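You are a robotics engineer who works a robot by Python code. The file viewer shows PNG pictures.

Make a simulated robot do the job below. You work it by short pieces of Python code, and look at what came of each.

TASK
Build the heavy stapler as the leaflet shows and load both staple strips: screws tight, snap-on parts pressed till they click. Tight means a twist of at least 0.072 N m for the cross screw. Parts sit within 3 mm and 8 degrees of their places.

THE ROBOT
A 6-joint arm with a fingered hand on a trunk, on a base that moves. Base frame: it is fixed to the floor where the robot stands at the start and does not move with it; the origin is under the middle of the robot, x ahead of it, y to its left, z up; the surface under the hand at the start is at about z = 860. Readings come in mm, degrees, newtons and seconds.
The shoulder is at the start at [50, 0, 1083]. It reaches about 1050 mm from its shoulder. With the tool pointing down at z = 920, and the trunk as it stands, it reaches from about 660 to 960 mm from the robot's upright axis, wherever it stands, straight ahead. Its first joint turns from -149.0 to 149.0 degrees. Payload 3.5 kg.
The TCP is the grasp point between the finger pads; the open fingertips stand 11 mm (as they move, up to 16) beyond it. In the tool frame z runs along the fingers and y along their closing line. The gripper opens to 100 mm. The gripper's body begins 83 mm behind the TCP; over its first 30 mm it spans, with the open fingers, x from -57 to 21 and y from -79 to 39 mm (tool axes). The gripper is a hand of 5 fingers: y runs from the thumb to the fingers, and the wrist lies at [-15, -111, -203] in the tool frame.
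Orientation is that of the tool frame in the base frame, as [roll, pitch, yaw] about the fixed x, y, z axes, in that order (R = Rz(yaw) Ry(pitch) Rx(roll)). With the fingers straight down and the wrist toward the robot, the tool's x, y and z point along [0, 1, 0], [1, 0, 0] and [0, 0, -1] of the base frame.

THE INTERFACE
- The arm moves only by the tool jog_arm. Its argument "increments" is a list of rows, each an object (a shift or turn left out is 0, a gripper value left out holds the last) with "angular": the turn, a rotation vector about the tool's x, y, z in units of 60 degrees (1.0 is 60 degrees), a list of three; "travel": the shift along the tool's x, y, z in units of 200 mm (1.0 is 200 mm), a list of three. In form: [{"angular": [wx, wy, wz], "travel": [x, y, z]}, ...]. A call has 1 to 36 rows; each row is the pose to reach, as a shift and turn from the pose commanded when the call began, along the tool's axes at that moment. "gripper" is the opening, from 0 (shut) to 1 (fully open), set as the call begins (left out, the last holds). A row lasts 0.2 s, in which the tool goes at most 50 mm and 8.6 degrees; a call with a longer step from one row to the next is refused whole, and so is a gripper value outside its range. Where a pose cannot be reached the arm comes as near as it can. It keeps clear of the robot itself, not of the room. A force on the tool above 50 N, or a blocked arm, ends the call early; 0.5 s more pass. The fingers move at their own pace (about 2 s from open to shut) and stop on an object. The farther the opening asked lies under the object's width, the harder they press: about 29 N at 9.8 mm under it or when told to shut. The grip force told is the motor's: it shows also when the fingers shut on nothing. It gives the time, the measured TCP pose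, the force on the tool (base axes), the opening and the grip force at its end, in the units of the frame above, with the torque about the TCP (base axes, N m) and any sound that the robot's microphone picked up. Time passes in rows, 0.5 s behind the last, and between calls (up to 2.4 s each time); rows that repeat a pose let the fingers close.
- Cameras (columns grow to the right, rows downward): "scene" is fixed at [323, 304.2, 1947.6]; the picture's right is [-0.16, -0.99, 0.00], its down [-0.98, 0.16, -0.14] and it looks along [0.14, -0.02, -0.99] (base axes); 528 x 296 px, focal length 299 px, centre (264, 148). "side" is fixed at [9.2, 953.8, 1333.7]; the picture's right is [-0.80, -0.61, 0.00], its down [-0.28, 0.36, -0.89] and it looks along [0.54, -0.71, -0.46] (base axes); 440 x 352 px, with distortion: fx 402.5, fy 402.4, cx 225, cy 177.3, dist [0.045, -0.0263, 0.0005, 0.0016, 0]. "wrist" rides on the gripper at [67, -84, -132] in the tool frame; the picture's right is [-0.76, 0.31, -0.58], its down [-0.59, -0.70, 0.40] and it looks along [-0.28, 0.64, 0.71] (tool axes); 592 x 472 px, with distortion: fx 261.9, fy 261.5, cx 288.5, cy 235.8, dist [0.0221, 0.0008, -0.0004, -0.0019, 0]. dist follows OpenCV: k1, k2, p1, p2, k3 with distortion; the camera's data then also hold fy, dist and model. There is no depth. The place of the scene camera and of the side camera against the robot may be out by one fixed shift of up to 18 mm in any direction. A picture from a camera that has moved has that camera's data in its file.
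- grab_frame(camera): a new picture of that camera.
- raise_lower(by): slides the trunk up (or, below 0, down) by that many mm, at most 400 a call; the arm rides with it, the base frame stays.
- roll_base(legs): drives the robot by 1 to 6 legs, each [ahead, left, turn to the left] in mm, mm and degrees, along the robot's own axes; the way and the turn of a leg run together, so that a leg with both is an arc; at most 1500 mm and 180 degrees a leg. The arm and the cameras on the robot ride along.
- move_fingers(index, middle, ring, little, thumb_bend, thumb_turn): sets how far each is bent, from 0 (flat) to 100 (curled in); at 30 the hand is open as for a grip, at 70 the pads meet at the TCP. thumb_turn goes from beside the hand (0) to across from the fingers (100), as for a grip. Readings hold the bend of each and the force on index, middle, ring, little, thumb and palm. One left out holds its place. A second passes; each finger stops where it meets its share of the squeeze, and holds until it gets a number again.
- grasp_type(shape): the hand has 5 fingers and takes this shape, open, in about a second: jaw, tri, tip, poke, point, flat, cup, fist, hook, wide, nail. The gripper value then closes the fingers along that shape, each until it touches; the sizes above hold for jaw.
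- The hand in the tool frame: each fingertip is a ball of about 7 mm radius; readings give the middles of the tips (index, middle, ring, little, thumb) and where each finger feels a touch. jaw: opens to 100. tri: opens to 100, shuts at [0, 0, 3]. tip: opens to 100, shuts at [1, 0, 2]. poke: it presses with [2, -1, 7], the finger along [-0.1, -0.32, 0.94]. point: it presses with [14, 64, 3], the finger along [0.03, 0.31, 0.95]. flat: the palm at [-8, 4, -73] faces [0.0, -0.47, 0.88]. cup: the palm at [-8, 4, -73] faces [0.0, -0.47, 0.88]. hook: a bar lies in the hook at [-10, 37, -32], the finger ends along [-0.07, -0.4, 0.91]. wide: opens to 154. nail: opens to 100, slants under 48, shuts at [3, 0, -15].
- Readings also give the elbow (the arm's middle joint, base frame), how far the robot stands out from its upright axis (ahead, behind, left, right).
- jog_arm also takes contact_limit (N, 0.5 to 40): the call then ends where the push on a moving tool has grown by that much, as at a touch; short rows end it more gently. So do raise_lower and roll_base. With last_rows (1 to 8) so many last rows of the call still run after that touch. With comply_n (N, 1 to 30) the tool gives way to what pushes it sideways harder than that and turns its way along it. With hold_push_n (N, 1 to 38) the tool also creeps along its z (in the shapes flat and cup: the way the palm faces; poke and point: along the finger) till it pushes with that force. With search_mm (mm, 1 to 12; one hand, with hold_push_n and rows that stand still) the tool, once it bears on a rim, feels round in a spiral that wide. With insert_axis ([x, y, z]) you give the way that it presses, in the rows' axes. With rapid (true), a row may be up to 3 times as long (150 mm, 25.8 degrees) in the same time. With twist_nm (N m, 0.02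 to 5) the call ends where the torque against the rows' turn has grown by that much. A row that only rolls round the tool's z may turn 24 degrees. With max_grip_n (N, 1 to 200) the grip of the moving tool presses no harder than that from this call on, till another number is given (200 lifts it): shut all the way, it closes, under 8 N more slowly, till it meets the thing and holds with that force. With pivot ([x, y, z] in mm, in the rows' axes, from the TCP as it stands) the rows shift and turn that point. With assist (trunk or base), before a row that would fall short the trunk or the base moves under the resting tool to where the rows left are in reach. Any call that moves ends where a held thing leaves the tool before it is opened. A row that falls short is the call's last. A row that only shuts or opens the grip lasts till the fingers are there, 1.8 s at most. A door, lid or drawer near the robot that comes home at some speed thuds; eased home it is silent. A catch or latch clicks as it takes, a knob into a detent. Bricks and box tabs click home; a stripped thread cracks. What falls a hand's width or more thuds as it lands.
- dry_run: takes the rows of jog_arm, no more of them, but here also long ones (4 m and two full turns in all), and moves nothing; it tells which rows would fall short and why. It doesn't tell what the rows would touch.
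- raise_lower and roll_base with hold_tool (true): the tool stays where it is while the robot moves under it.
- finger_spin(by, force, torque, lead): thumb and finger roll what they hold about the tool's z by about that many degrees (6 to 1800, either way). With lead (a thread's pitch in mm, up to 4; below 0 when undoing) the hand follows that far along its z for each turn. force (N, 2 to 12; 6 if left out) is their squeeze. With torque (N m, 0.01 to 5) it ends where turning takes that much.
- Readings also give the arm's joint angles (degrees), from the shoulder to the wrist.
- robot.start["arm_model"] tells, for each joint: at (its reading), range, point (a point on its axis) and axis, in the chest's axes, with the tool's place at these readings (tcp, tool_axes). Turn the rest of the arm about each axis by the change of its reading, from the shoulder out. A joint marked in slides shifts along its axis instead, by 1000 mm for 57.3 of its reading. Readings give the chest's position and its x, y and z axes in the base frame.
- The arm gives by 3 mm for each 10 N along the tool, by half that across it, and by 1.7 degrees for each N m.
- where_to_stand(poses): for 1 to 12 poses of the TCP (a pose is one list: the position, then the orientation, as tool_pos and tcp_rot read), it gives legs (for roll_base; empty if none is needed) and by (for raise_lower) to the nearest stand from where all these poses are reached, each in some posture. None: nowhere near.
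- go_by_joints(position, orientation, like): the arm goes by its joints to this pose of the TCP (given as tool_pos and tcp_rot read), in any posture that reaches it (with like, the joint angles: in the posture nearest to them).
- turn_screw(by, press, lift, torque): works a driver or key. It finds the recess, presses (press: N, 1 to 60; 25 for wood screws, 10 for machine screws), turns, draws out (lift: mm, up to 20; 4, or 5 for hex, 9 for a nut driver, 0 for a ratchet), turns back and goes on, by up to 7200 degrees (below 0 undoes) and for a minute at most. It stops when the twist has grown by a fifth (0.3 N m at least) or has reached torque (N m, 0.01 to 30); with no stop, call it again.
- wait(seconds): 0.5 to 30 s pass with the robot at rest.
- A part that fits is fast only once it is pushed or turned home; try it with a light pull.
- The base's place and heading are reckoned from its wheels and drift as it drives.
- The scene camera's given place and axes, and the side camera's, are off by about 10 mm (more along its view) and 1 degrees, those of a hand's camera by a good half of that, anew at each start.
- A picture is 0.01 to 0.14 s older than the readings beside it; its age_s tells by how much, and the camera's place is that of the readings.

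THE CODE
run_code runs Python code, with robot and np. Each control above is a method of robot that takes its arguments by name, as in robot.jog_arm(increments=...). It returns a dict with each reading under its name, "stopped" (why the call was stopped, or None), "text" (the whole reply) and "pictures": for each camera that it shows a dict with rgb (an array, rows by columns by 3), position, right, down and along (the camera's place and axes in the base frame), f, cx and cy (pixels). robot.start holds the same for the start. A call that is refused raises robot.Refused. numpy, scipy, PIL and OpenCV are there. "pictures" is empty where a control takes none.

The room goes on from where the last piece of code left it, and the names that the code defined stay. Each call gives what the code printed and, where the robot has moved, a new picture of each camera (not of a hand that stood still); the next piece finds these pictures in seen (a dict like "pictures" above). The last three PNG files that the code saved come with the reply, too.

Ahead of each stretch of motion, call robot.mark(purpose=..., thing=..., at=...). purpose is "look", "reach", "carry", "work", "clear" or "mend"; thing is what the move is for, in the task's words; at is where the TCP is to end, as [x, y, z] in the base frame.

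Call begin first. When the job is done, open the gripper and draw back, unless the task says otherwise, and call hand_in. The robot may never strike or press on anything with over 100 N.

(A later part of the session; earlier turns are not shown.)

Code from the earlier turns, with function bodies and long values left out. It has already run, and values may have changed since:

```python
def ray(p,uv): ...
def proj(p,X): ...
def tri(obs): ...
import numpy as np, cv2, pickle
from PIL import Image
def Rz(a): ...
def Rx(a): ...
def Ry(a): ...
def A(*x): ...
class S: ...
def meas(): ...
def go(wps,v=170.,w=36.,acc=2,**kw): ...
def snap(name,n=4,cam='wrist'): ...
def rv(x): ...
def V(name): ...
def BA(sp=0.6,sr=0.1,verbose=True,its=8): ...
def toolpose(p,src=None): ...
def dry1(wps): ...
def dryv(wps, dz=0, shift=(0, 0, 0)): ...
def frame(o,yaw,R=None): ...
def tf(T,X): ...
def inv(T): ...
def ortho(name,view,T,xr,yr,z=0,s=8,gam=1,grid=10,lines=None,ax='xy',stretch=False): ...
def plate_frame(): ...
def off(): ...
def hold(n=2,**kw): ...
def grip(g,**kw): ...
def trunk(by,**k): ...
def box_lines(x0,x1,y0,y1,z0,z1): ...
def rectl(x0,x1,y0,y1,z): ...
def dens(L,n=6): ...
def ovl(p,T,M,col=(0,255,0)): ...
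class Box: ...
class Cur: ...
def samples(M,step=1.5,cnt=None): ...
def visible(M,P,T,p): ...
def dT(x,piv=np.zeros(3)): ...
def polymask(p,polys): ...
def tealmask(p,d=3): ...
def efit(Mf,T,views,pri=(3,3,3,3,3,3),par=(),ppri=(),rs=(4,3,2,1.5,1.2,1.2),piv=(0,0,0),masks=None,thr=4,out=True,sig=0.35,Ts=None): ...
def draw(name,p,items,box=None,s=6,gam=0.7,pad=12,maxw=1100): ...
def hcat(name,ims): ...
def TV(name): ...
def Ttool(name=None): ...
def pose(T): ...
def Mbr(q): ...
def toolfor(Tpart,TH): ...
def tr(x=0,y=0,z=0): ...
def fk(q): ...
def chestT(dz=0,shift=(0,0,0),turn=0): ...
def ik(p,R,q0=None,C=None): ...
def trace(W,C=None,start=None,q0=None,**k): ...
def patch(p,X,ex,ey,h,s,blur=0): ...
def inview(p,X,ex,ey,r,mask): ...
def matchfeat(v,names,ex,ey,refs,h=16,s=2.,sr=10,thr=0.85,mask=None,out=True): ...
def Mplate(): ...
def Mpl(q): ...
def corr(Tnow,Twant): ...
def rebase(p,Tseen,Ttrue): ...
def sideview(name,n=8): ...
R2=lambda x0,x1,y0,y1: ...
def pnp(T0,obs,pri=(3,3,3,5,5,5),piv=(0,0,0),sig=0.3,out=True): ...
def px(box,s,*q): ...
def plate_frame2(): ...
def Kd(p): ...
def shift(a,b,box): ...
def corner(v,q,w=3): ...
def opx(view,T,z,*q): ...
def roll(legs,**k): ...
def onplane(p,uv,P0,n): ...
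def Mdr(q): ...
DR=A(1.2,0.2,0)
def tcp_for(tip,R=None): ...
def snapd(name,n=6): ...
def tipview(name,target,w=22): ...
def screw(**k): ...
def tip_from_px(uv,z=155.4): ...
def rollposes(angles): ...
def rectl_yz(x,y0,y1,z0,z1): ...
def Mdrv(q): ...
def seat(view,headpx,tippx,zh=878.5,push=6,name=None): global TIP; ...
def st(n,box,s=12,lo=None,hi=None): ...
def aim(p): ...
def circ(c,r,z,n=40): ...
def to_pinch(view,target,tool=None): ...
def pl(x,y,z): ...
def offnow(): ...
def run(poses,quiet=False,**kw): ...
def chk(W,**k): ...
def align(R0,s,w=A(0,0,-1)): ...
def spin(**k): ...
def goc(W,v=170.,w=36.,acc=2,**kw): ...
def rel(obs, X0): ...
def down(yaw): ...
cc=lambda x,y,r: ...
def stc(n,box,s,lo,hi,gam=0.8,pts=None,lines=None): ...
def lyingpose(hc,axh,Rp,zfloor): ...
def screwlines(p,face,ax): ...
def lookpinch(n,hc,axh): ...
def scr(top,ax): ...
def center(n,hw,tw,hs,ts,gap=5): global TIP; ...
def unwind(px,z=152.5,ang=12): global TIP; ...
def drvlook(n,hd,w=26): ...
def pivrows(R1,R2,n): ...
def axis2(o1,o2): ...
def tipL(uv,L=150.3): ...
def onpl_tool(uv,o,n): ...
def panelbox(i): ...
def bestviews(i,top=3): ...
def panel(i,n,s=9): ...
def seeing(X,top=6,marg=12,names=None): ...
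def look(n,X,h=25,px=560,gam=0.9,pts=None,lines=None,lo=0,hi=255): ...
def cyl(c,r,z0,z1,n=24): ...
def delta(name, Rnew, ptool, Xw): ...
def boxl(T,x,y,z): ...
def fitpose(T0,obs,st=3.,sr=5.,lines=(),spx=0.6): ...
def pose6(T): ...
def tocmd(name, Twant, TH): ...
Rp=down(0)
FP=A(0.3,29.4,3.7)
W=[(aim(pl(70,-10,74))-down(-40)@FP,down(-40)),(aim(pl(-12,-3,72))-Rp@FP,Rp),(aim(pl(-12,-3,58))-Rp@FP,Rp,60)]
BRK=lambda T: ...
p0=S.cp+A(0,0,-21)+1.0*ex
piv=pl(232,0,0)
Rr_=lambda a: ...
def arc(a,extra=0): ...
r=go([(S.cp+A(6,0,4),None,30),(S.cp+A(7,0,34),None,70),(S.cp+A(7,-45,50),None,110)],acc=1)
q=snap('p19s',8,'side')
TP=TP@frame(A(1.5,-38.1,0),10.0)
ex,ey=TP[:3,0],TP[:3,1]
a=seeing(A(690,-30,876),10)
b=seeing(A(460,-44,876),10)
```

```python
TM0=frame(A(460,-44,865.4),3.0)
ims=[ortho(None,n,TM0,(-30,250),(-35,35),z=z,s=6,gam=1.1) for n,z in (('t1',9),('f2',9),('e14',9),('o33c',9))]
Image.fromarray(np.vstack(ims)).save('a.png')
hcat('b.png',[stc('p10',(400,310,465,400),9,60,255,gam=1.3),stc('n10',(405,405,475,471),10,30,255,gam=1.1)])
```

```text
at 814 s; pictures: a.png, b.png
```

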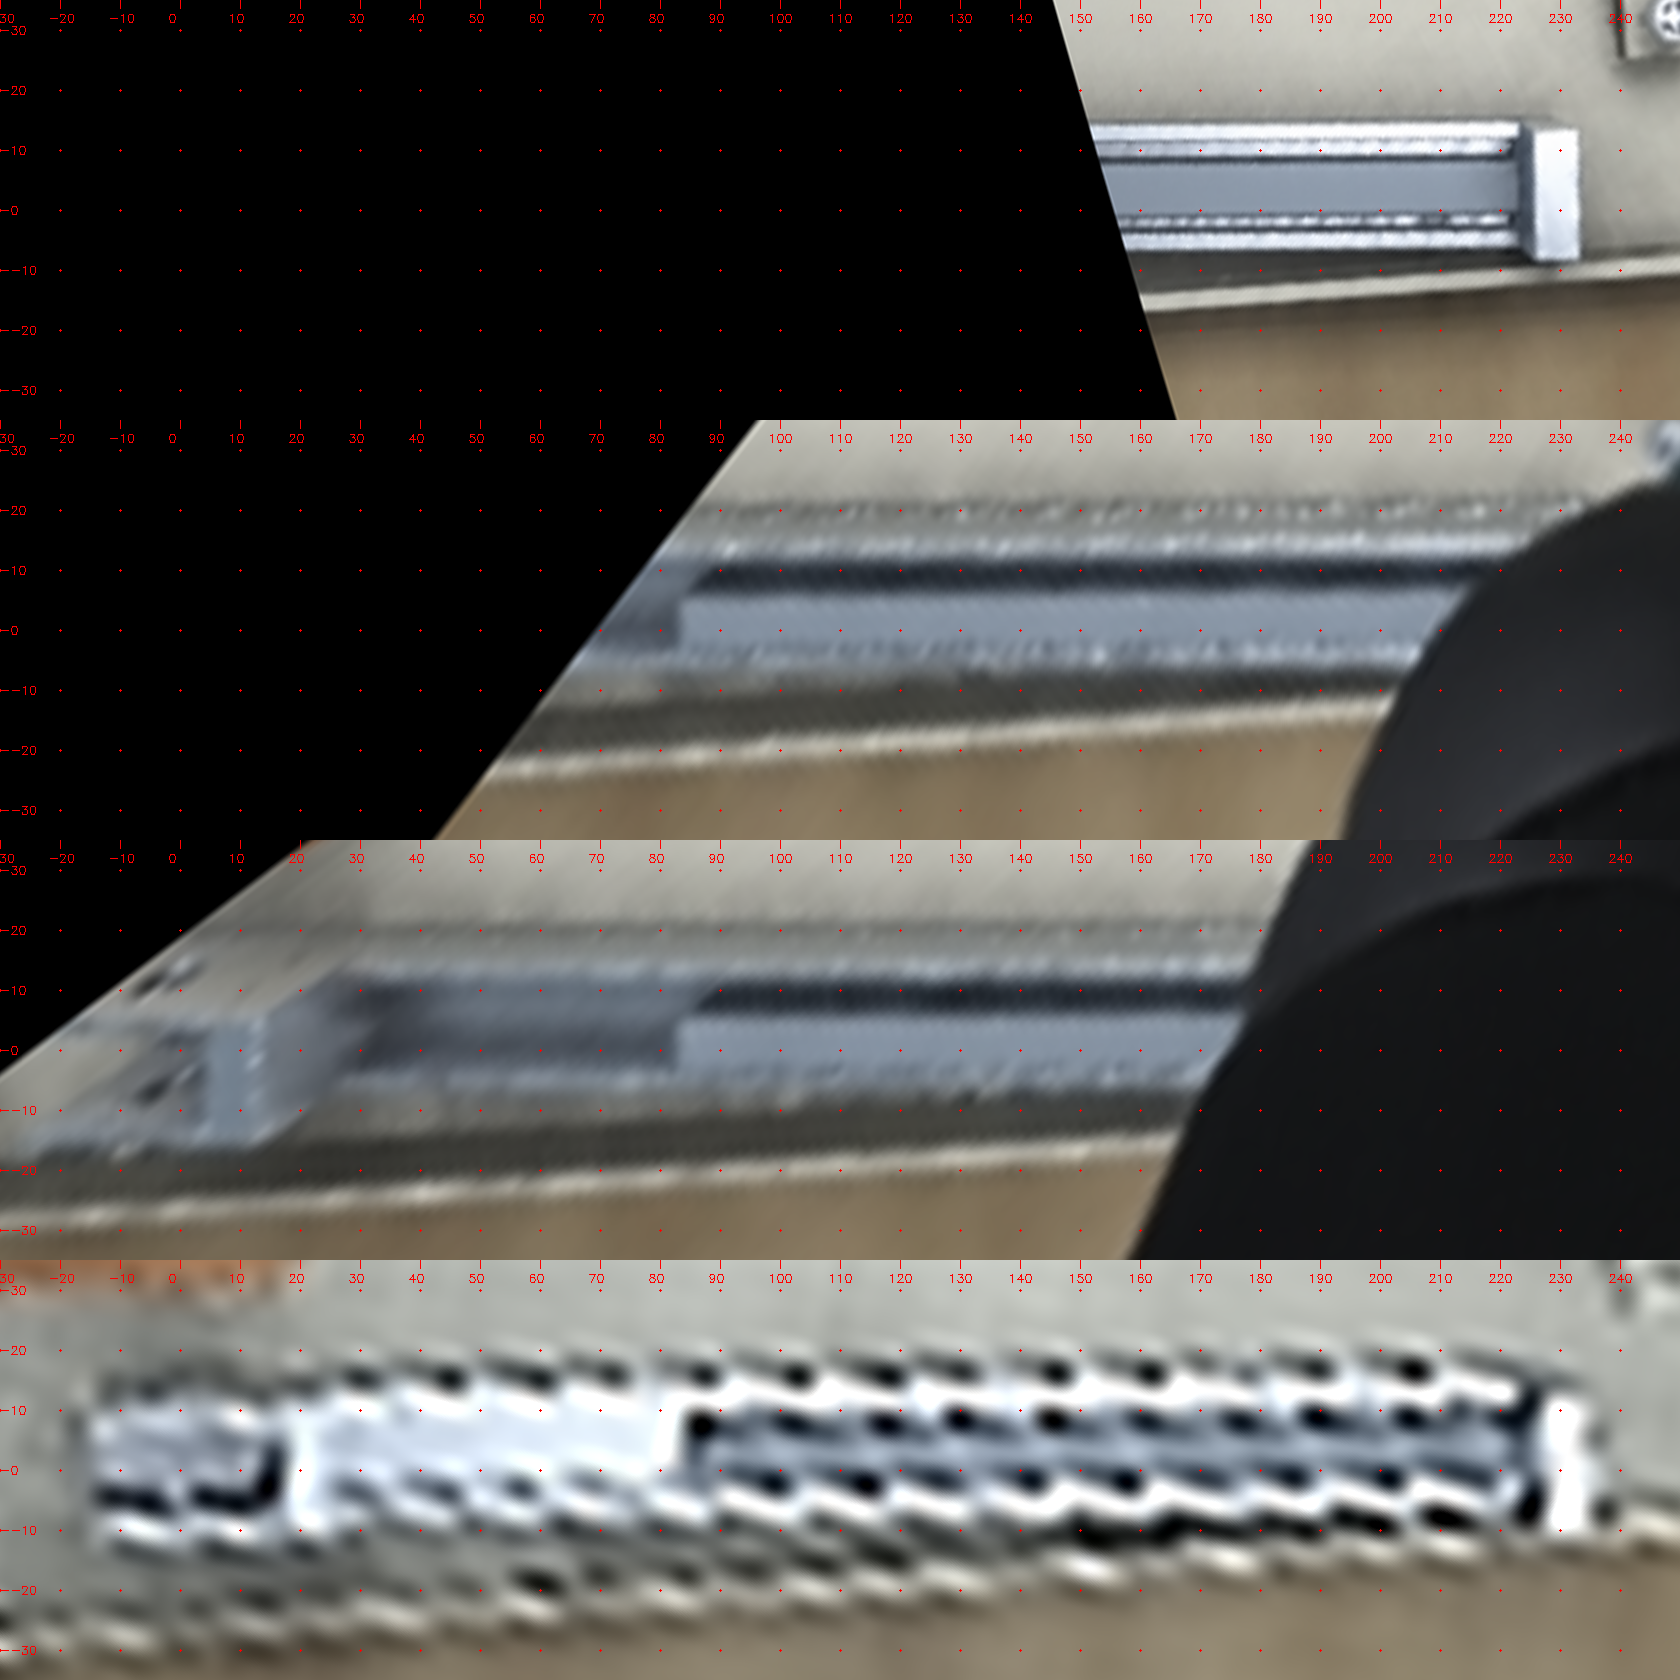

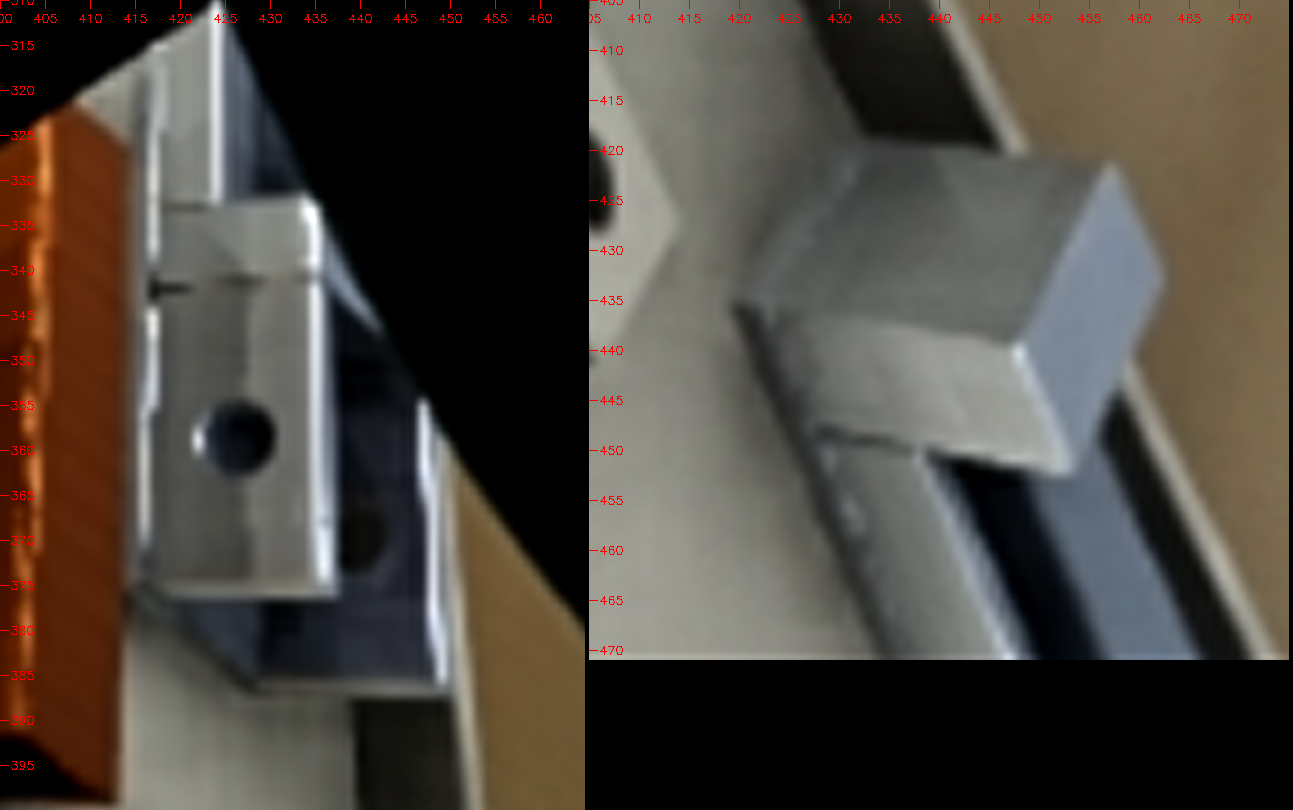

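```python
def onT(v,uv,T,axis,val):
    v=V(v) if isinstance(v,str) else v; Ti=inv(T); c=tf(Ti,np.array(v['position'],float)); d=ray(v,uv)@Ti[:3,:3].T; i='xyz'.index(axis)
    return np.squeeze(c+d*((val-c[i])/d[:,i])[:,None])
b=onT('n10',[(420,436),(435,471)],TM0,'z',1.0); print('n10 bottom edge',b)
y_=b[:,1].mean(); print(onT('n10',[(438,450),(448,439.5),(453,452.5),(447,470),(420,436)],TM0,'y',y_))
print('rail',onT('n10',[(456,470),(467,470)],TM0,'z',12), onT('n10',[(456,470),(467,470)],TM0,'z',14))
b=onT('p10',[(415,374.8),(416,325)],TM0,'z',0); print('p10 bottom',b); y_=b[:,1].mean()
print(onT('p10',[(426.7,358.5),(426.7,354.5),(426.7,362.5),(435.5,376),(434.5,341),(434,332.3),(423.5,332),(423.7,315)],TM0,'y',y_))
print(tri([(V('t1'),proj(V('t1'),tf(TM0,A(233,13.3,9)))),(V('n10'),(448,439.5))]))
for n,a_,b_ in (('t1',(190,8.3,9),(190,-0.3,9)),):
    for pt_,uv in ((a_,(456,470)),(b_,(467,470))):
        # intersect the two sight planes (along x) in the y-z plane
        c1=tf(inv(TM0),A(*V(n)['position']))[1:]; d1=A(*pt_)[1:]-c1; c2=tf(inv(TM0),A(*V('n10')['position']))[1:]; d2=onT('n10',uv,TM0,'z',12)[1:]-c2
        s_=np.linalg.solve(np.c_[d1,-d2],c2-c1); print(c1+s_[0]*d1)
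```

```text
n10 bottom edge [[232.81  17.59   1.  ]
 [211.85  17.1    1.  ]]
[[225.71  17.35   9.89]
 [233.26  17.35  19.97]
 [225.94  17.35  19.49]
 [214.51  17.35  10.21]
 [232.66  17.35   0.82]]
rail [[210.9   10.59  12.  ]
 [203.7   -1.59  12.  ]] [[213.15  13.68  14.  ]
 [206.07   1.69  14.  ]]
p10 bottom [[-12.46  15.76   0.  ]
 [ 35.39  16.77   0.  ]]
[[  1.17  16.27  10.68]
 [  4.78  16.27  10.67]
 [ -2.37  16.27  10.68]
 [-13.76  16.27  18.04]
 [ 16.82  16.27  17.76]
 [ 25.42  16.27  17.44]
 [ 27.06  16.27   7.47]
 [ 45.75  16.27   7.42]]
(array([690.03, -17.66, 883.31]), [array([ 0.3, -0.1]), array([-0. ,  0.4])])
[ 8.54 10.67]
[ 0.5  13.27]
at 814 s; pictures: none, as the robot has not moved
```

```python
robot.mark(purpose='reach',thing='magazine',at=[686,-28,886])
r=roll([[127,-178,0]])
OFF=A(3,2.3,-4); Rm1=down(93)
W=[(A(520,290,985),down(25)),(A(640,40,975),down(82)),(aim(tf(TM0,A(226,1,62))),Rm1,120)]
trace(W,q0=np.array(S.last['joint angles']),w=40)
r=goc(W,v=190,w=40,gripper=0.27); print(r['fingertips'])
snapd('q1',8)
Image.fromarray(np.vstack([ortho(None,'q1',TM0,(-30,270),(-35,100),z=z,s=5.5,gam=1.1) for z in (9,19)])).save('a.png')
```

```text
t 816.2 pos [465.6, 456.4, 968.0] rot [-179.9, -0.1, 97.6] F [-0.4, -0.8, 0.7] T [-0.01, -0.03, -0.01] w 44.6 gf 0.0 stop None
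[-105.7, 17.3, 0.3] [-105.2, 20.7, 1181.9] [1.0, 0.0028, 0.0013] [ 0.09  0.11 -0.21]
n 20 min [ -43.5   86.4    0.     2.6  -23.4  -96.3 -104.4] max [ 12.4  90.5   0.   16.9  37.1 -53.5  41.6] end [  12.4   86.4    0.    16.9   35.8  -96.3 -104.4] bad []
t 820.3 pos [684.3, -32.3, 924.2] rot [179.8, -0.3, -177.3] F [-0.6, 0.8, 0.4] T [0.0, -0.01, 0.01] w 28.4 gf 0.0 stop None
    joints allow a turn about the tool's z of: [230.0, -20.0]
    meas-cmd [ 2.86  1.37 -7.2 ] [ 0.18  0.31 -0.3 ] q [12.2, 85.8, 0.0, 17.1, 35.9, -95.7, -104.1] chest z 1183.7
[[8.7, 20.7, 4.4], [-7.5, 20.5, 4.3], [-23.8, -17.3, -41.1], [-33.0, -15.8, -49.0], [-0.3, -21.9, 3.0]]
at 820 s; pictures: scene, wrist, side, a.png
```

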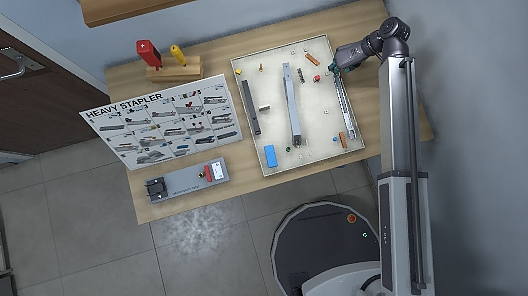

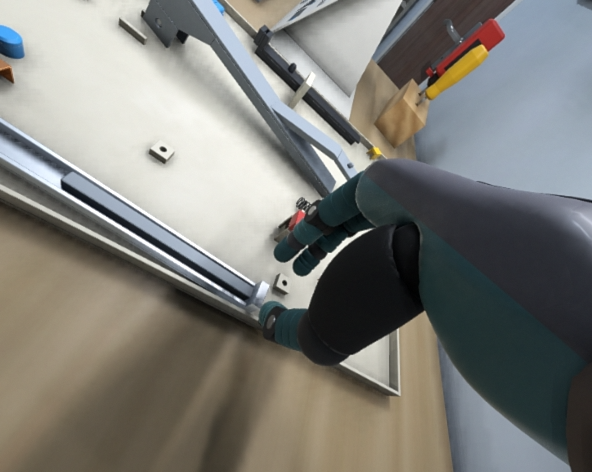

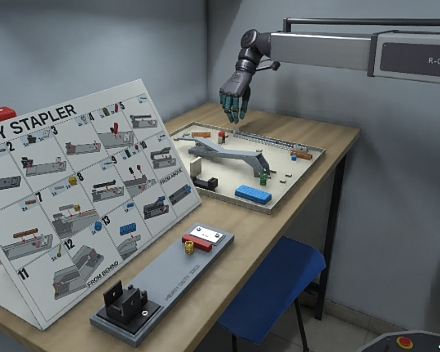

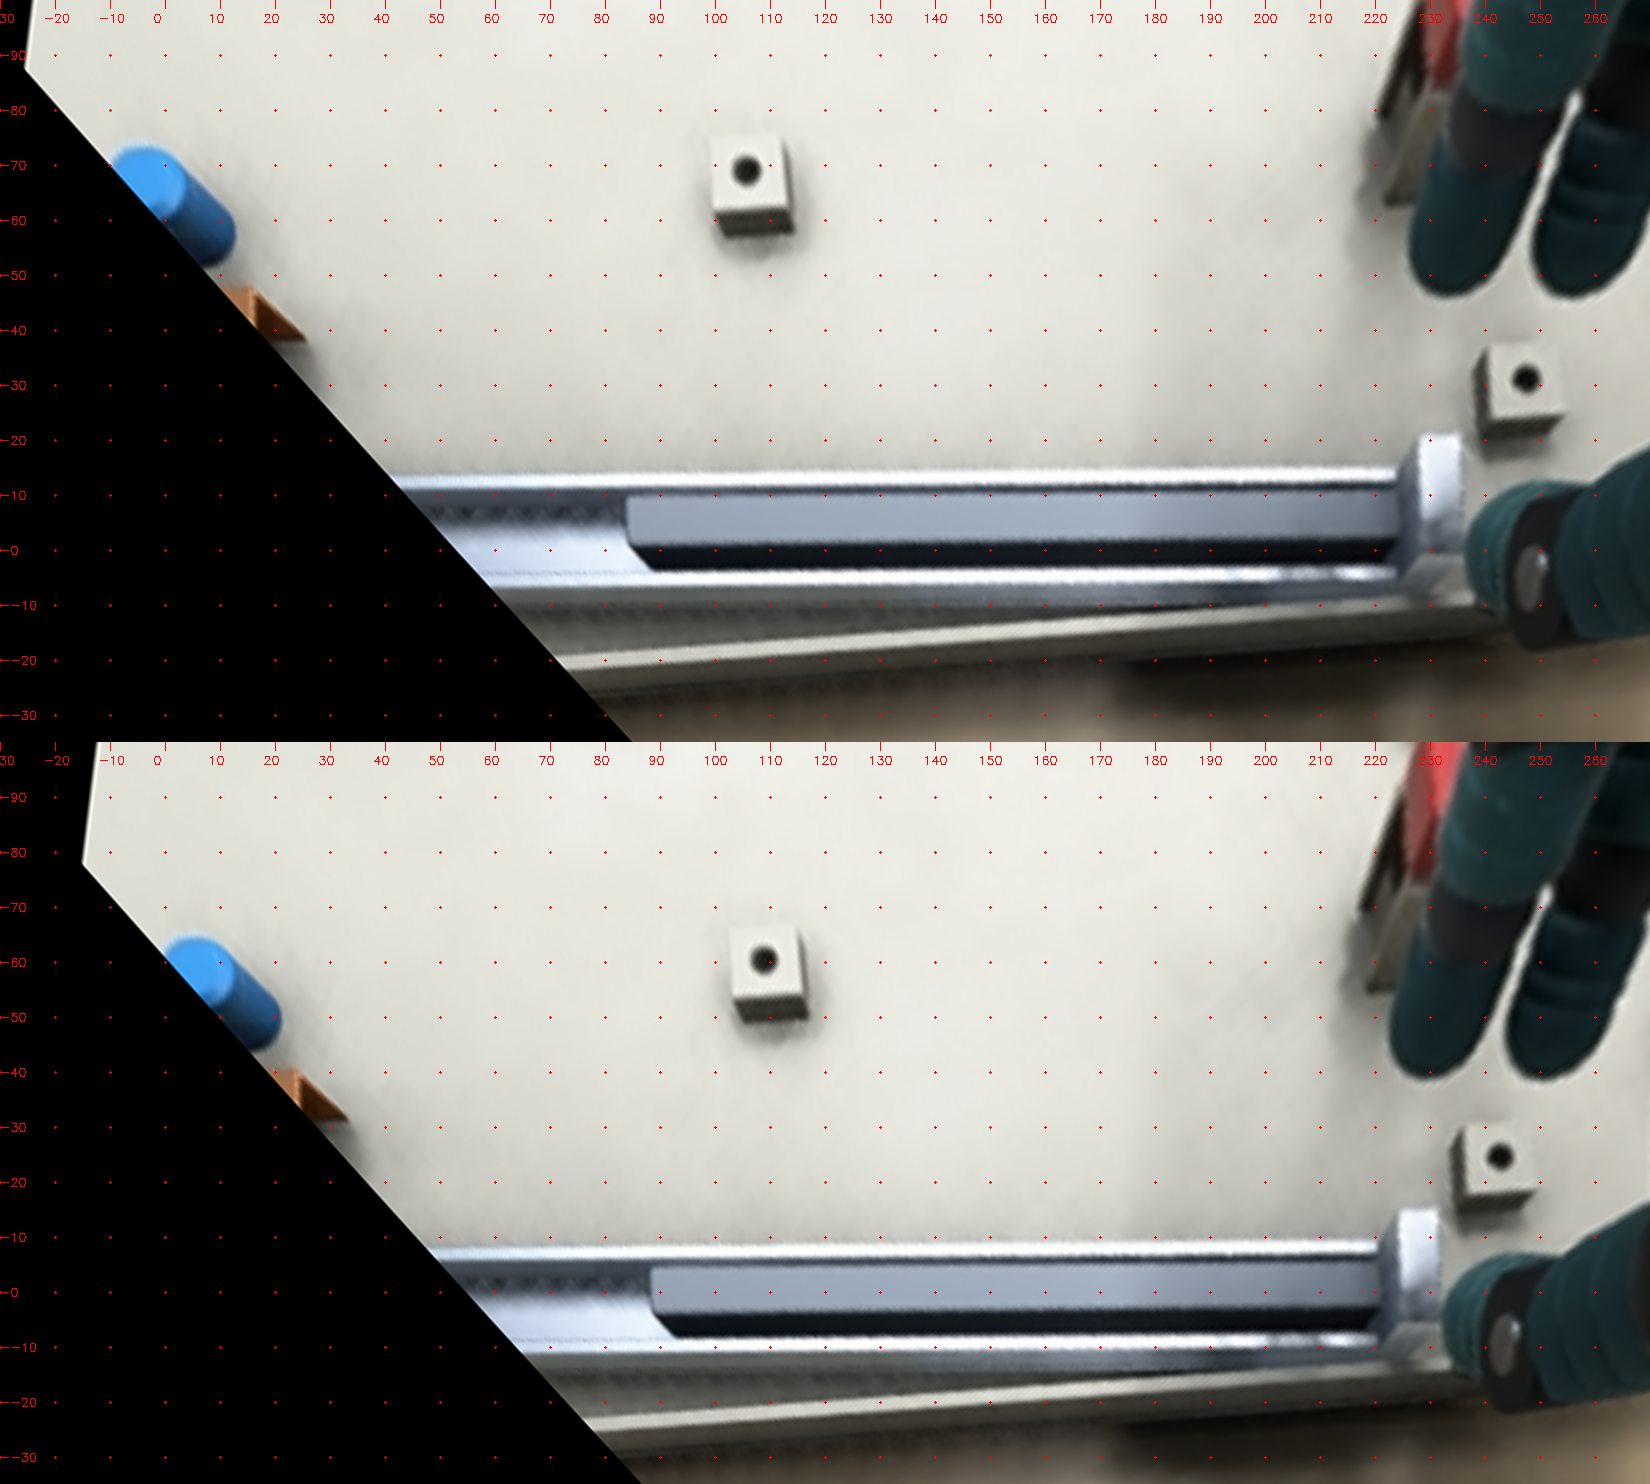

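```python
robot.mark(purpose='work',thing='magazine',at=[686,-2,885])
Rm2=down(95)@Rx(-6)@Ry(-2); TH_=A(-0.3,-19.6,3.0); eY=TM0[:3,1]; eX=TM0[:3,0]
pt=delta('q1',Rm2,TH_,tf(TM0,A(228.3,-15.7,17.0)))
r=go([(pt+A(0,0,14),Rm2,60),(pt,None,25)],acc=1,gripper=0.235,contact_limit=2); print(r['fingertips'],r['finger forces'])
snapd('q2',4); print(tf(inv(TM0)@Ttool('q2'),np.array(r['fingertips'])))
hcat('a.png',[look('q2',tf(TM0,A(226,0,15)),35,px=800)])
```

```text
t 822.3 pos [686.1, -28.6, 886.5] rot [173.9, 1.6, -175.5] F [-0.4, 0.2, -0.6] T [-0.02, -0.05, -0.05] w 25.6 gf 0.0 stop None
    joints allow a turn about the tool's z of: [230.0, -10.0]
    meas-cmd [ 2.74  1.19 -8.18] [ 0.06  0.4  -0.29] q [13.3, 82.3, 0.0, 17.7, 41.3, -95.1, -109.4] chest z 1183.7
[[8.5, 19.0, 4.8], [-8.0, 18.9, 2.7], [-23.1, -17.0, -40.1], [-33.0, -15.8, -49.0], [0.5, -20.1, 2.9]] [0.0, 0.0, 0.0, 0.0, 0.3, 0.0]
[[218.65  22.64  18.55]
 [235.09  22.75  21.1 ]
 [250.12 -17.09  60.29]
 [259.75 -16.58  69.54]
 [227.74 -16.21  16.54]]
at 822 s; pictures: scene, wrist, side, a.png
```

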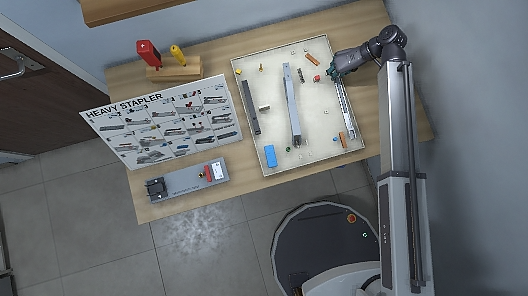

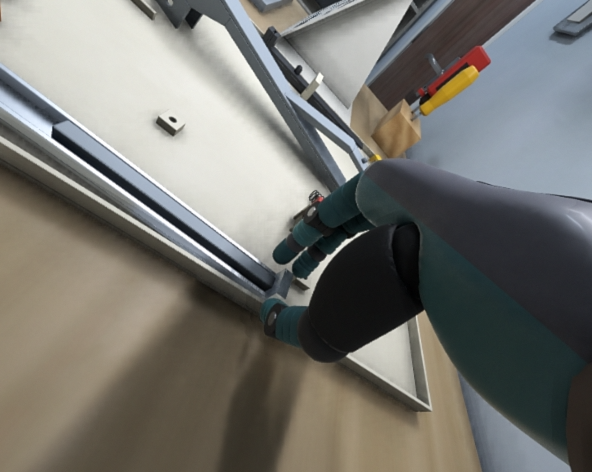

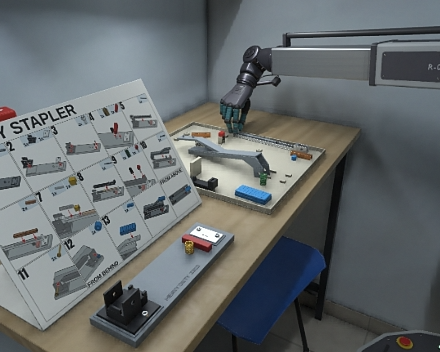

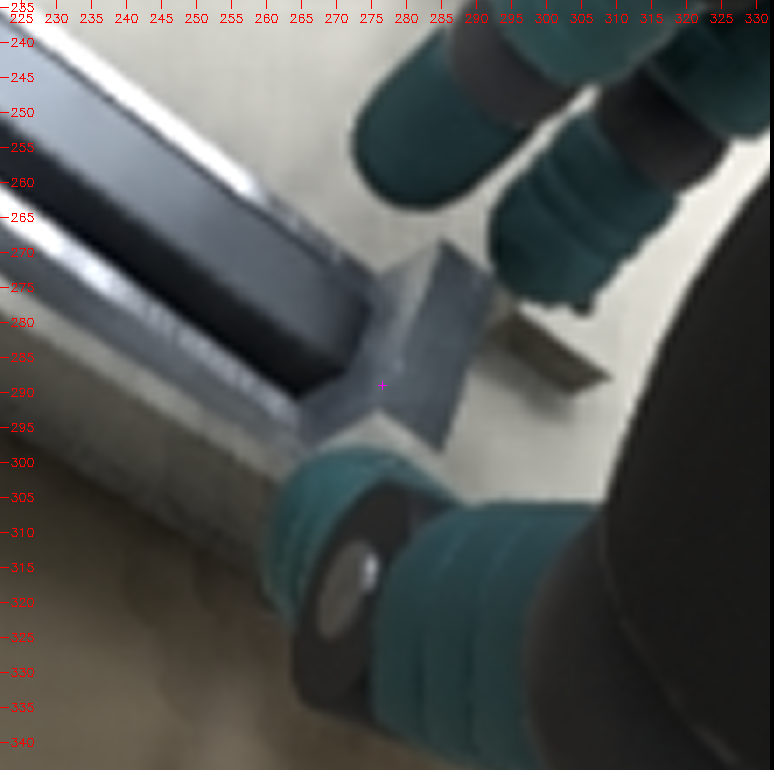

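```python
p0=S.cp.copy()
r=go([(p0+eY*7+A(0,0,0.3),None,20),(p0+eY*16-A(0,0,1.5),None,25),(p0+eY*31-A(0,0,1.5)+eX*0.5,None,25)],acc=1,contact_limit=5); print(r['finger forces'])
robot.mark(purpose='reach',thing='magazine',at=[584,-21,876])
Rm3=down(102.5)@Ry(-2.5); p1=S.cp.copy()
pt=delta('q2',Rm3,A(0,0,3.5),tf(TM0,A(124,15,42)))
r=goc([(p1-eY*2.2+A(0,0,3),None,25),(p1-eY*3+A(0,0,22),None,70),(pt+A(0,0,3),Rm3,120),(pt,Rm3,40)],acc=1)
snapd('q3',8)
Image.fromarray(np.vstack([ortho(None,'q3',TM0,(-30,270),(-35,70),z=z,s=5.5,gam=1.1) for z in (9,19)])).save('a.png')
```

```text
t 823.7 pos [685.9, -22.4, 889.1] rot [174.1, 1.9, -175.5] F [-0.8, -3.6, 4.1] T [-0.1, 0.01, -0.04] w 25.7 gf 0.0 stop stopped in row 5: the force on the tool changed by as much as was asked; the commanded pose now lies on the row's line, as far along as the tool got
    touch: [-, -, -, -, [-2.7, -23.6, 11.1]] | joints allow a turn about the tool's z of: [230.0, -20.0] | stopped in row 5: the force on the tool changed by as much as was asked; the commanded pose now lies on the row's line, as far along as the tool got
    meas-cmd [ 3.   2.3 -4. ] [-0.11  0.08 -0.29] q [12.8, 82.4, 0.0, 17.5, 41.2, -94.5, -109.0] chest z 1183.7
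[0.1, 0.0, 0.0, 0.0, 6.8, 0.0]
t 825.7 pos [581.7, -18.2, 912.0] rot [179.8, 2.7, -167.7] F [0.9, 0.4, 0.5] T [0.0, 0.04, 0.0] w 24.6 gf 0.1 stop None
    joints allow a turn about the tool's z of: [250.0, -40.0]
    meas-cmd [ 2.51  5.53 -6.62] [ 0.24 -0.15 -0.19] q [12.5, 84.3, 0.0, 11.7, 34.8, -98.0, -114.7] chest z 1183.7
at 826 s; pictures: scene, wrist, side, a.png
```

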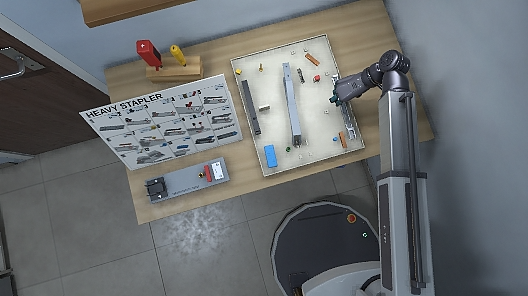

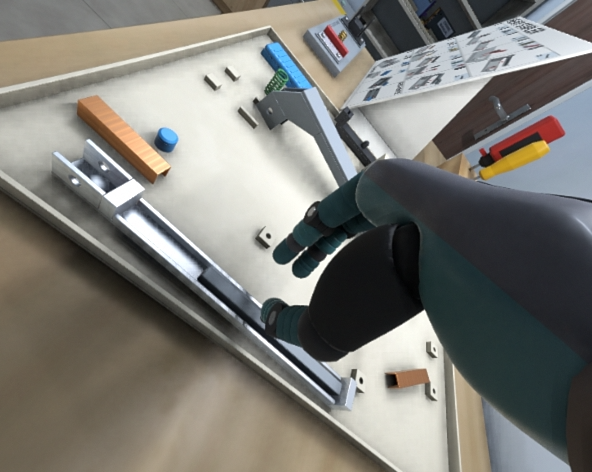

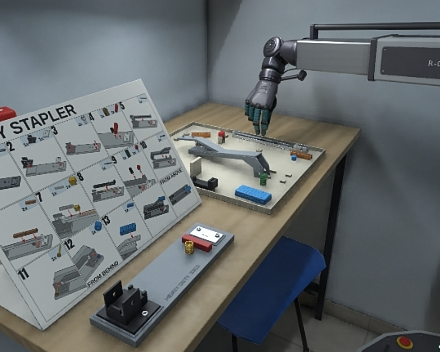

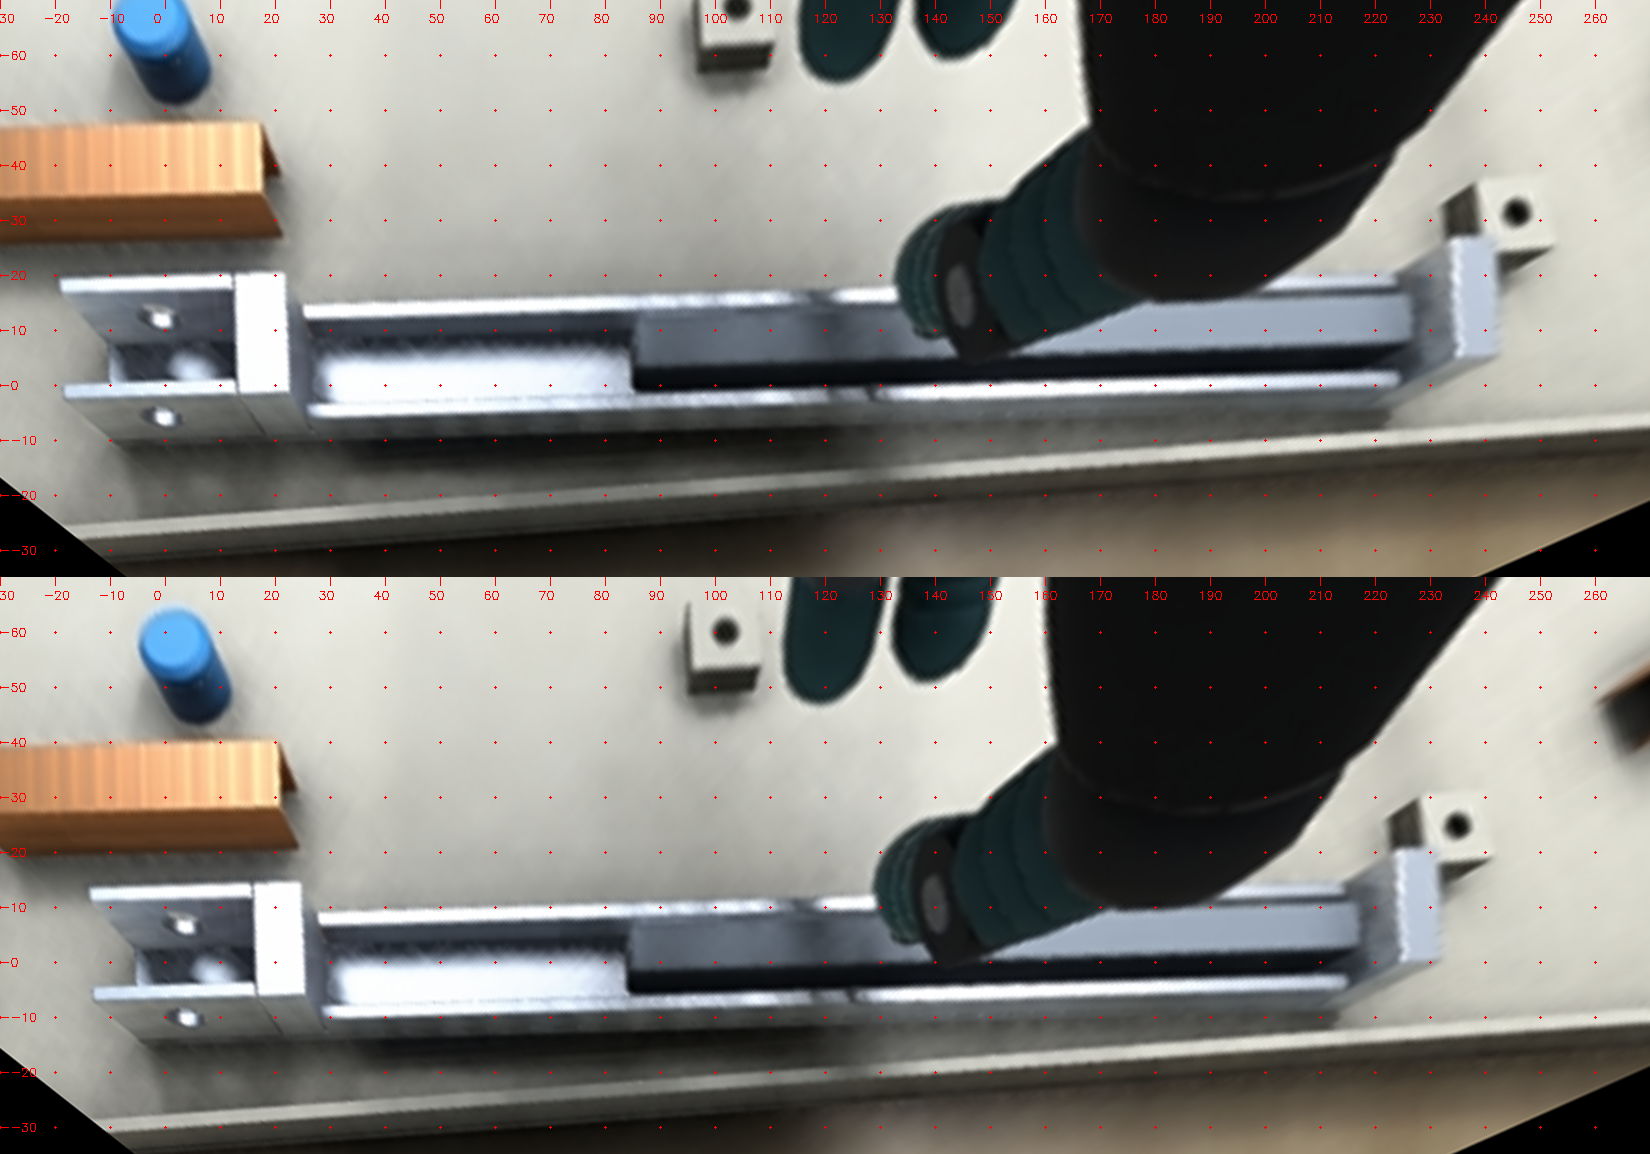

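```python
Rm4=down(94.5)@Ry(-1); TH_=A(0,-23.0,3.0)
robot.mark(purpose='reach',thing='magazine',at=[581,-19,876])
pt=delta('q3',Rm4,TH_,tf(TM0,A(121,-9.0,16.5)))
r=go([(pt+A(0,0,10),Rm4,50),(pt,None,20)],acc=1,gripper=0.30); print(r['fingertips'],r['finger forces'])
snapd('q4',3); print(tf(inv(TM0)@Ttool('q4'),np.array(r['fingertips'])))
hcat('a.png',[look('q4',tf(TM0,A(121,8,10)),35,px=800)])
```

```text
t 827.1 pos [578.6, -24.3, 887.0] rot [179.8, 1.0, -175.5] F [0.0, 0.6, 0.5] T [-0.04, 0.02, 0.02] w 30.7 gf 0.0 stop None
    joints allow a turn about the tool's z of: [250.0, -50.0]
    meas-cmd [ 2.65  4.66 -4.22] [0.2  0.02 0.  ] q [13.4, 81.9, 0.0, 11.3, 35.5, -93.3, -109.6] chest z 1183.7
[[8.7, 22.3, 3.9], [-8.2, 21.2, 2.8], [-23.1, -17.0, -40.1], [-33.0, -15.8, -49.0], [0.4, -23.1, 3.1]] [0.0, 0.0, 0.0, 0.1, 0.0, 0.0]
[[111.11  35.51  16.88]
 [128.01  34.85  18.27]
 [143.16  -3.08  61.33]
 [152.86  -1.65  70.41]
 [120.59  -9.66  17.7 ]]
at 827 s; pictures: scene, wrist, side, a.png
```

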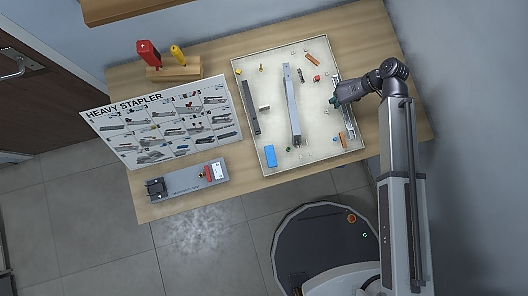

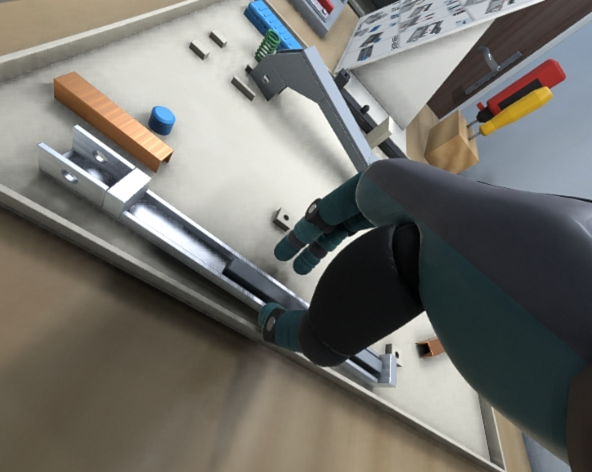

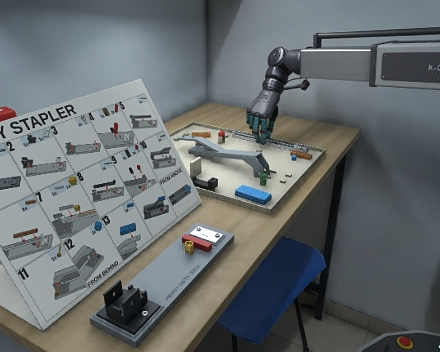

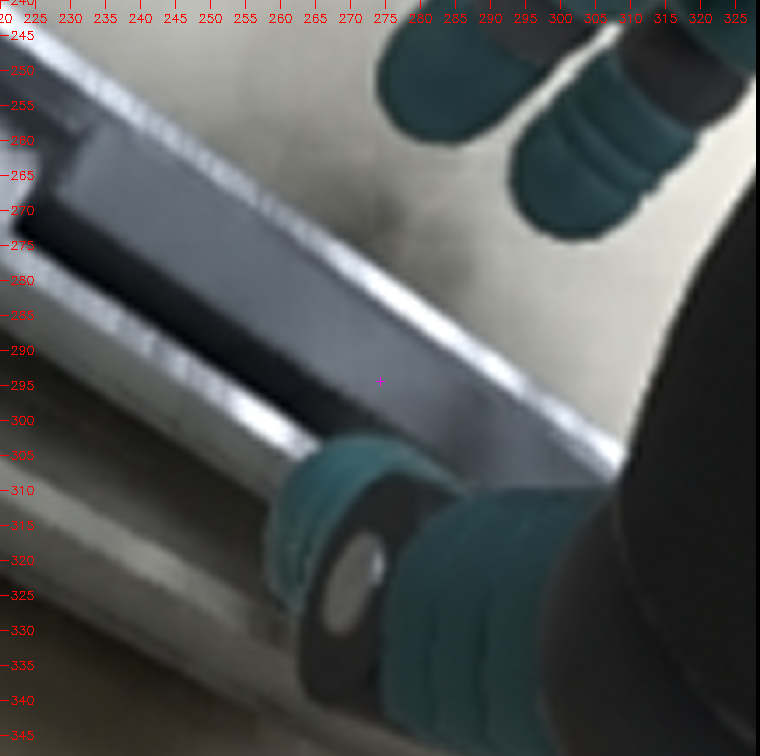

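```python
robot.mark(purpose='work',thing='magazine',at=[578,-16,884])
p0=S.cp+eY*1.0
r=run([(p0-A(0,0,k),S.cR) for k in (1,2,2.8,3.6,4.4,5.2)],contact_limit=1.3); print(r['finger forces'])
Tn=inv(TM0)@frame(meas()[0]+DR,0,meas()[1]); print(tf(Tn,TH_))
p1=S.cp.copy(); S.cmd_off=meas()[0]-S.cp
r=run([(p1+eY*k,S.cR) for k in (1.5,3.5,5.5,7.5,9)],contact_limit=6); print(r['finger forces'])
snapd('q5',4); print(tf(inv(TM0)@Ttool('q5'),np.array(r['fingertips'])))
Image.fromarray(np.vstack([ortho(None,'q5',TM0,(-30,270),(-35,70),z=z,s=5.5,gam=1.1) for z in (9.5,)])).save('a.png')
```

```text
t 828.8 pos [577.8, -23.5, 881.9] rot [179.9, 1.0, -175.5] F [-0.8, -0.3, 1.2] T [-0.02, -0.01, -0.02] w 31.6 gf 0.1 stop stopped in row 6: the force on the tool changed by as much as was asked; the commanded pose now lies on the row's line, as far along as the tool got
    touch: [-, -, -, -, [1.1, -20.7, 7.6]] | joints allow a turn about the tool's z of: [250.0, -50.0] | stopped in row 6: the force on the tool changed by as much as was asked; the commanded pose now lies on the row's line, as far along as the tool got
    meas-cmd [ 3.   2.3 -4. ] [0.1  0.01 0.  ] q [13.3, 81.7, 0.0, 11.4, 35.5, -93.0, -109.6] chest z 1183.7
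[0.1, 0.0, 0.1, 0.0, 1.4, 0.0]
[120.58  -8.54  13.46]
t 830.2 pos [578.6, -15.8, 882.5] rot [179.9, 1.0, -175.5] F [0.0, -0.9, 1.2] T [-0.03, 0.0, 0.01] w 30.9 gf 0.1 stop None
    touch: [-, -, -, -, [0.2, -17.8, 7.8]] | joints allow a turn about the tool's z of: [250.0, -50.0]
    meas-cmd [ 4.27  1.01 -3.4 ] [0.1  0.01 0.  ] q [12.6, 81.7, 0.0, 11.2, 35.6, -92.6, -109.1] chest z 1183.7
[0.0, 0.1, 0.0, 0.0, 1.9, 0.0]
[[111.68  43.94  13.01]
 [128.58  43.28  14.41]
 [143.72   5.41  57.51]
 [153.43   6.85  66.59]
 [121.16  -1.23  13.89]]
at 830 s; pictures: scene, wrist, side, a.png
```

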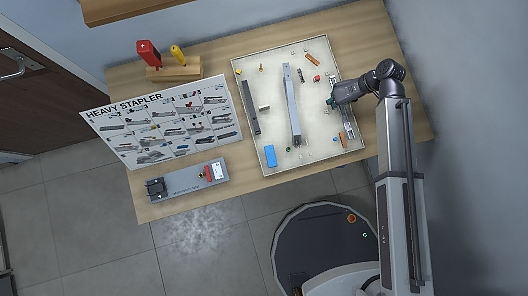

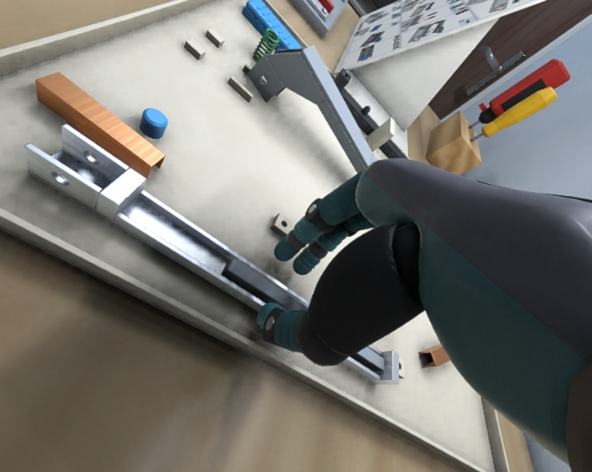

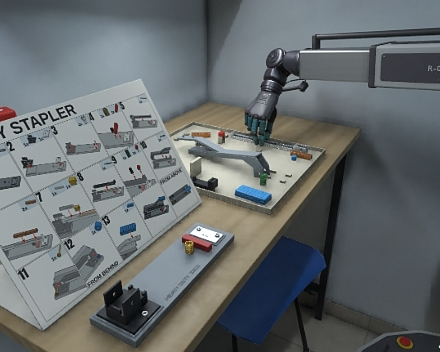

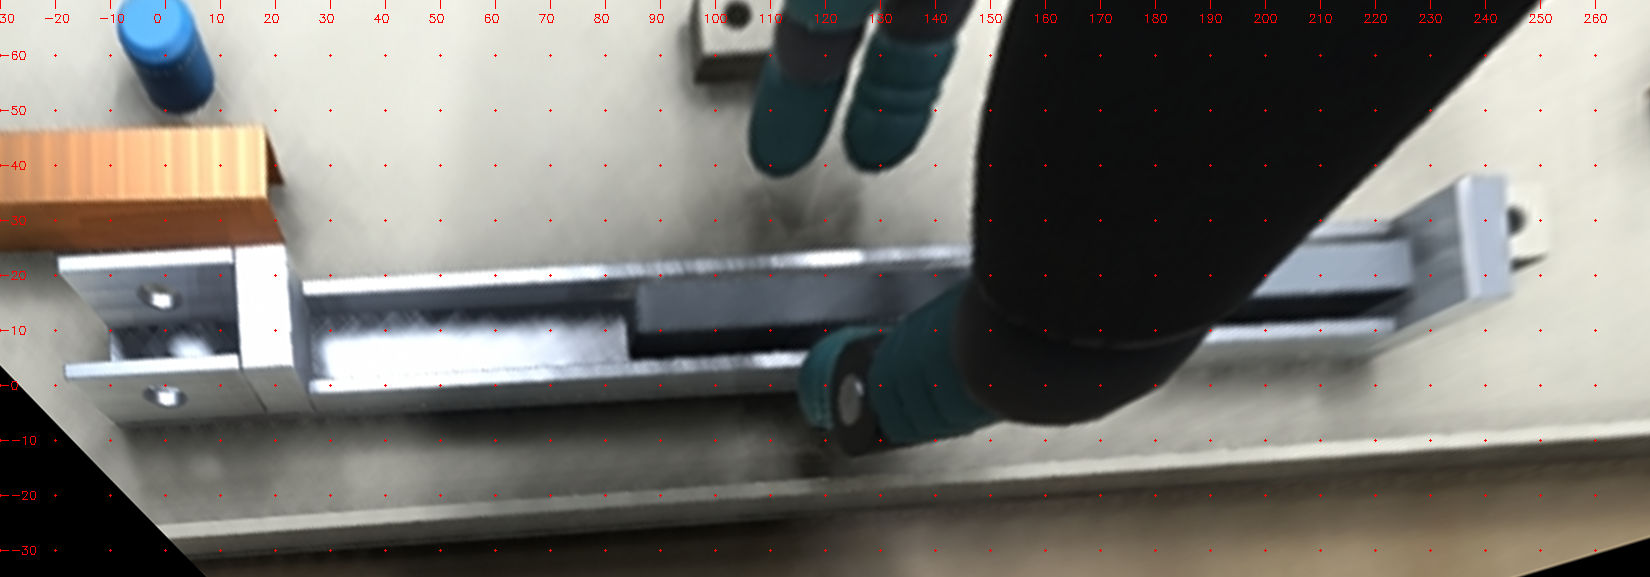

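```python
robot.mark(purpose='reach',thing='magazine',at=[578,-20,876])
Rm5=down(95.9)@Ry(-1); p1=S.cp-eY*4.8
r=run([(S.cp-eY*3+A(0,0,0.3),Rm5),(p1-A(0,0,1),Rm5)]+[(p1-A(0,0,k),Rm5) for k in (2.5,4,5.2,6.4,7.6,8.8,10)],contact_limit=2.5); print(r['finger forces'])
Tn=inv(TM0)@frame(meas()[0]+DR,0,meas()[1]); print(tf(Tn,np.array(r['fingertips']))[[0,1,4]])
assert tf(Tn,TH_)[2]<10
r=run([(S.cp,S.cR)]*5,gripper=0,max_grip_n=20,hold_push_n=2.5); print(r['fingertips'],r['finger forces'])
snapd('q6',4); print(tf(inv(TM0)@Ttool('q6'),np.array(r['fingertips']))[[0,1,4]])
Image.fromarray(np.vstack([ortho(None,'q6',TM0,(-30,270),(-35,70),z=z,s=5.5,gam=1.1) for z in (9.5,)])).save('a.png')
```

```text
t 832.1 pos [577.6, -18.6, 878.1] rot [179.9, 1.0, -174.5] F [-0.2, -0.6, 0.1] T [-0.02, 0.02, 0.01] w 31.2 gf 0.1 stop stopped in row 7: the force on the tool changed by as much as was asked; the commanded pose now lies on the row's line, as far along as the tool got
    joints allow a turn about the tool's z of: [250.0, -50.0] | stopped in row 7: the force on the tool changed by as much as was asked; the commanded pose now lies on the row's line, as far along as the tool got
    meas-cmd [ 3.   2.3 -4. ] [ 0.1   0.01 -0.4 ] q [12.9, 81.3, 0.0, 11.4, 35.3, -93.0, -110.4] chest z 1183.7
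[0.0, 0.0, 0.0, 0.1, 0.2, 0.1]
[[110.38  41.26   8.69]
 [127.29  40.89  10.08]
 [120.64  -3.74   9.55]]
t 834.8 pos [578.8, -19.4, 876.2] rot [-180.0, 1.0, -174.4] F [0.5, -1.2, 1.9] T [-0.04, -0.01, 0.02] w 14.7 gf 20.1 stop None
    mean force: [0.2, -0.57, 2.04] | touch: [[7.9, 7.7, 3.2], [-8.1, 7.8, 3.2], -, -, [-0.1, -13.9, 2.6]] | joints allow a turn about the tool's z of: [250.0, -50.0]
    meas-cmd [ 3.   2.3 -4. ] [-0.  -0.  -0.3] q [12.9, 81.2, 0.0, 11.4, 35.2, -93.0, -110.4] chest z 1183.7
[[6.7, 13.6, 2.1], [-9.1, 13.3, 2.9], [-22.5, -19.9, -52.4], [-30.4, -17.7, -61.6], [0.1, -17.0, 1.4]] [8.8, 9.1, 0.0, 0.1, 20.9, 0.0]
[[113.69  31.33   8.94]
 [129.5   31.74   8.41]
 [121.65   1.06   9.74]]
at 835 s; pictures: scene, wrist, side, a.png
```

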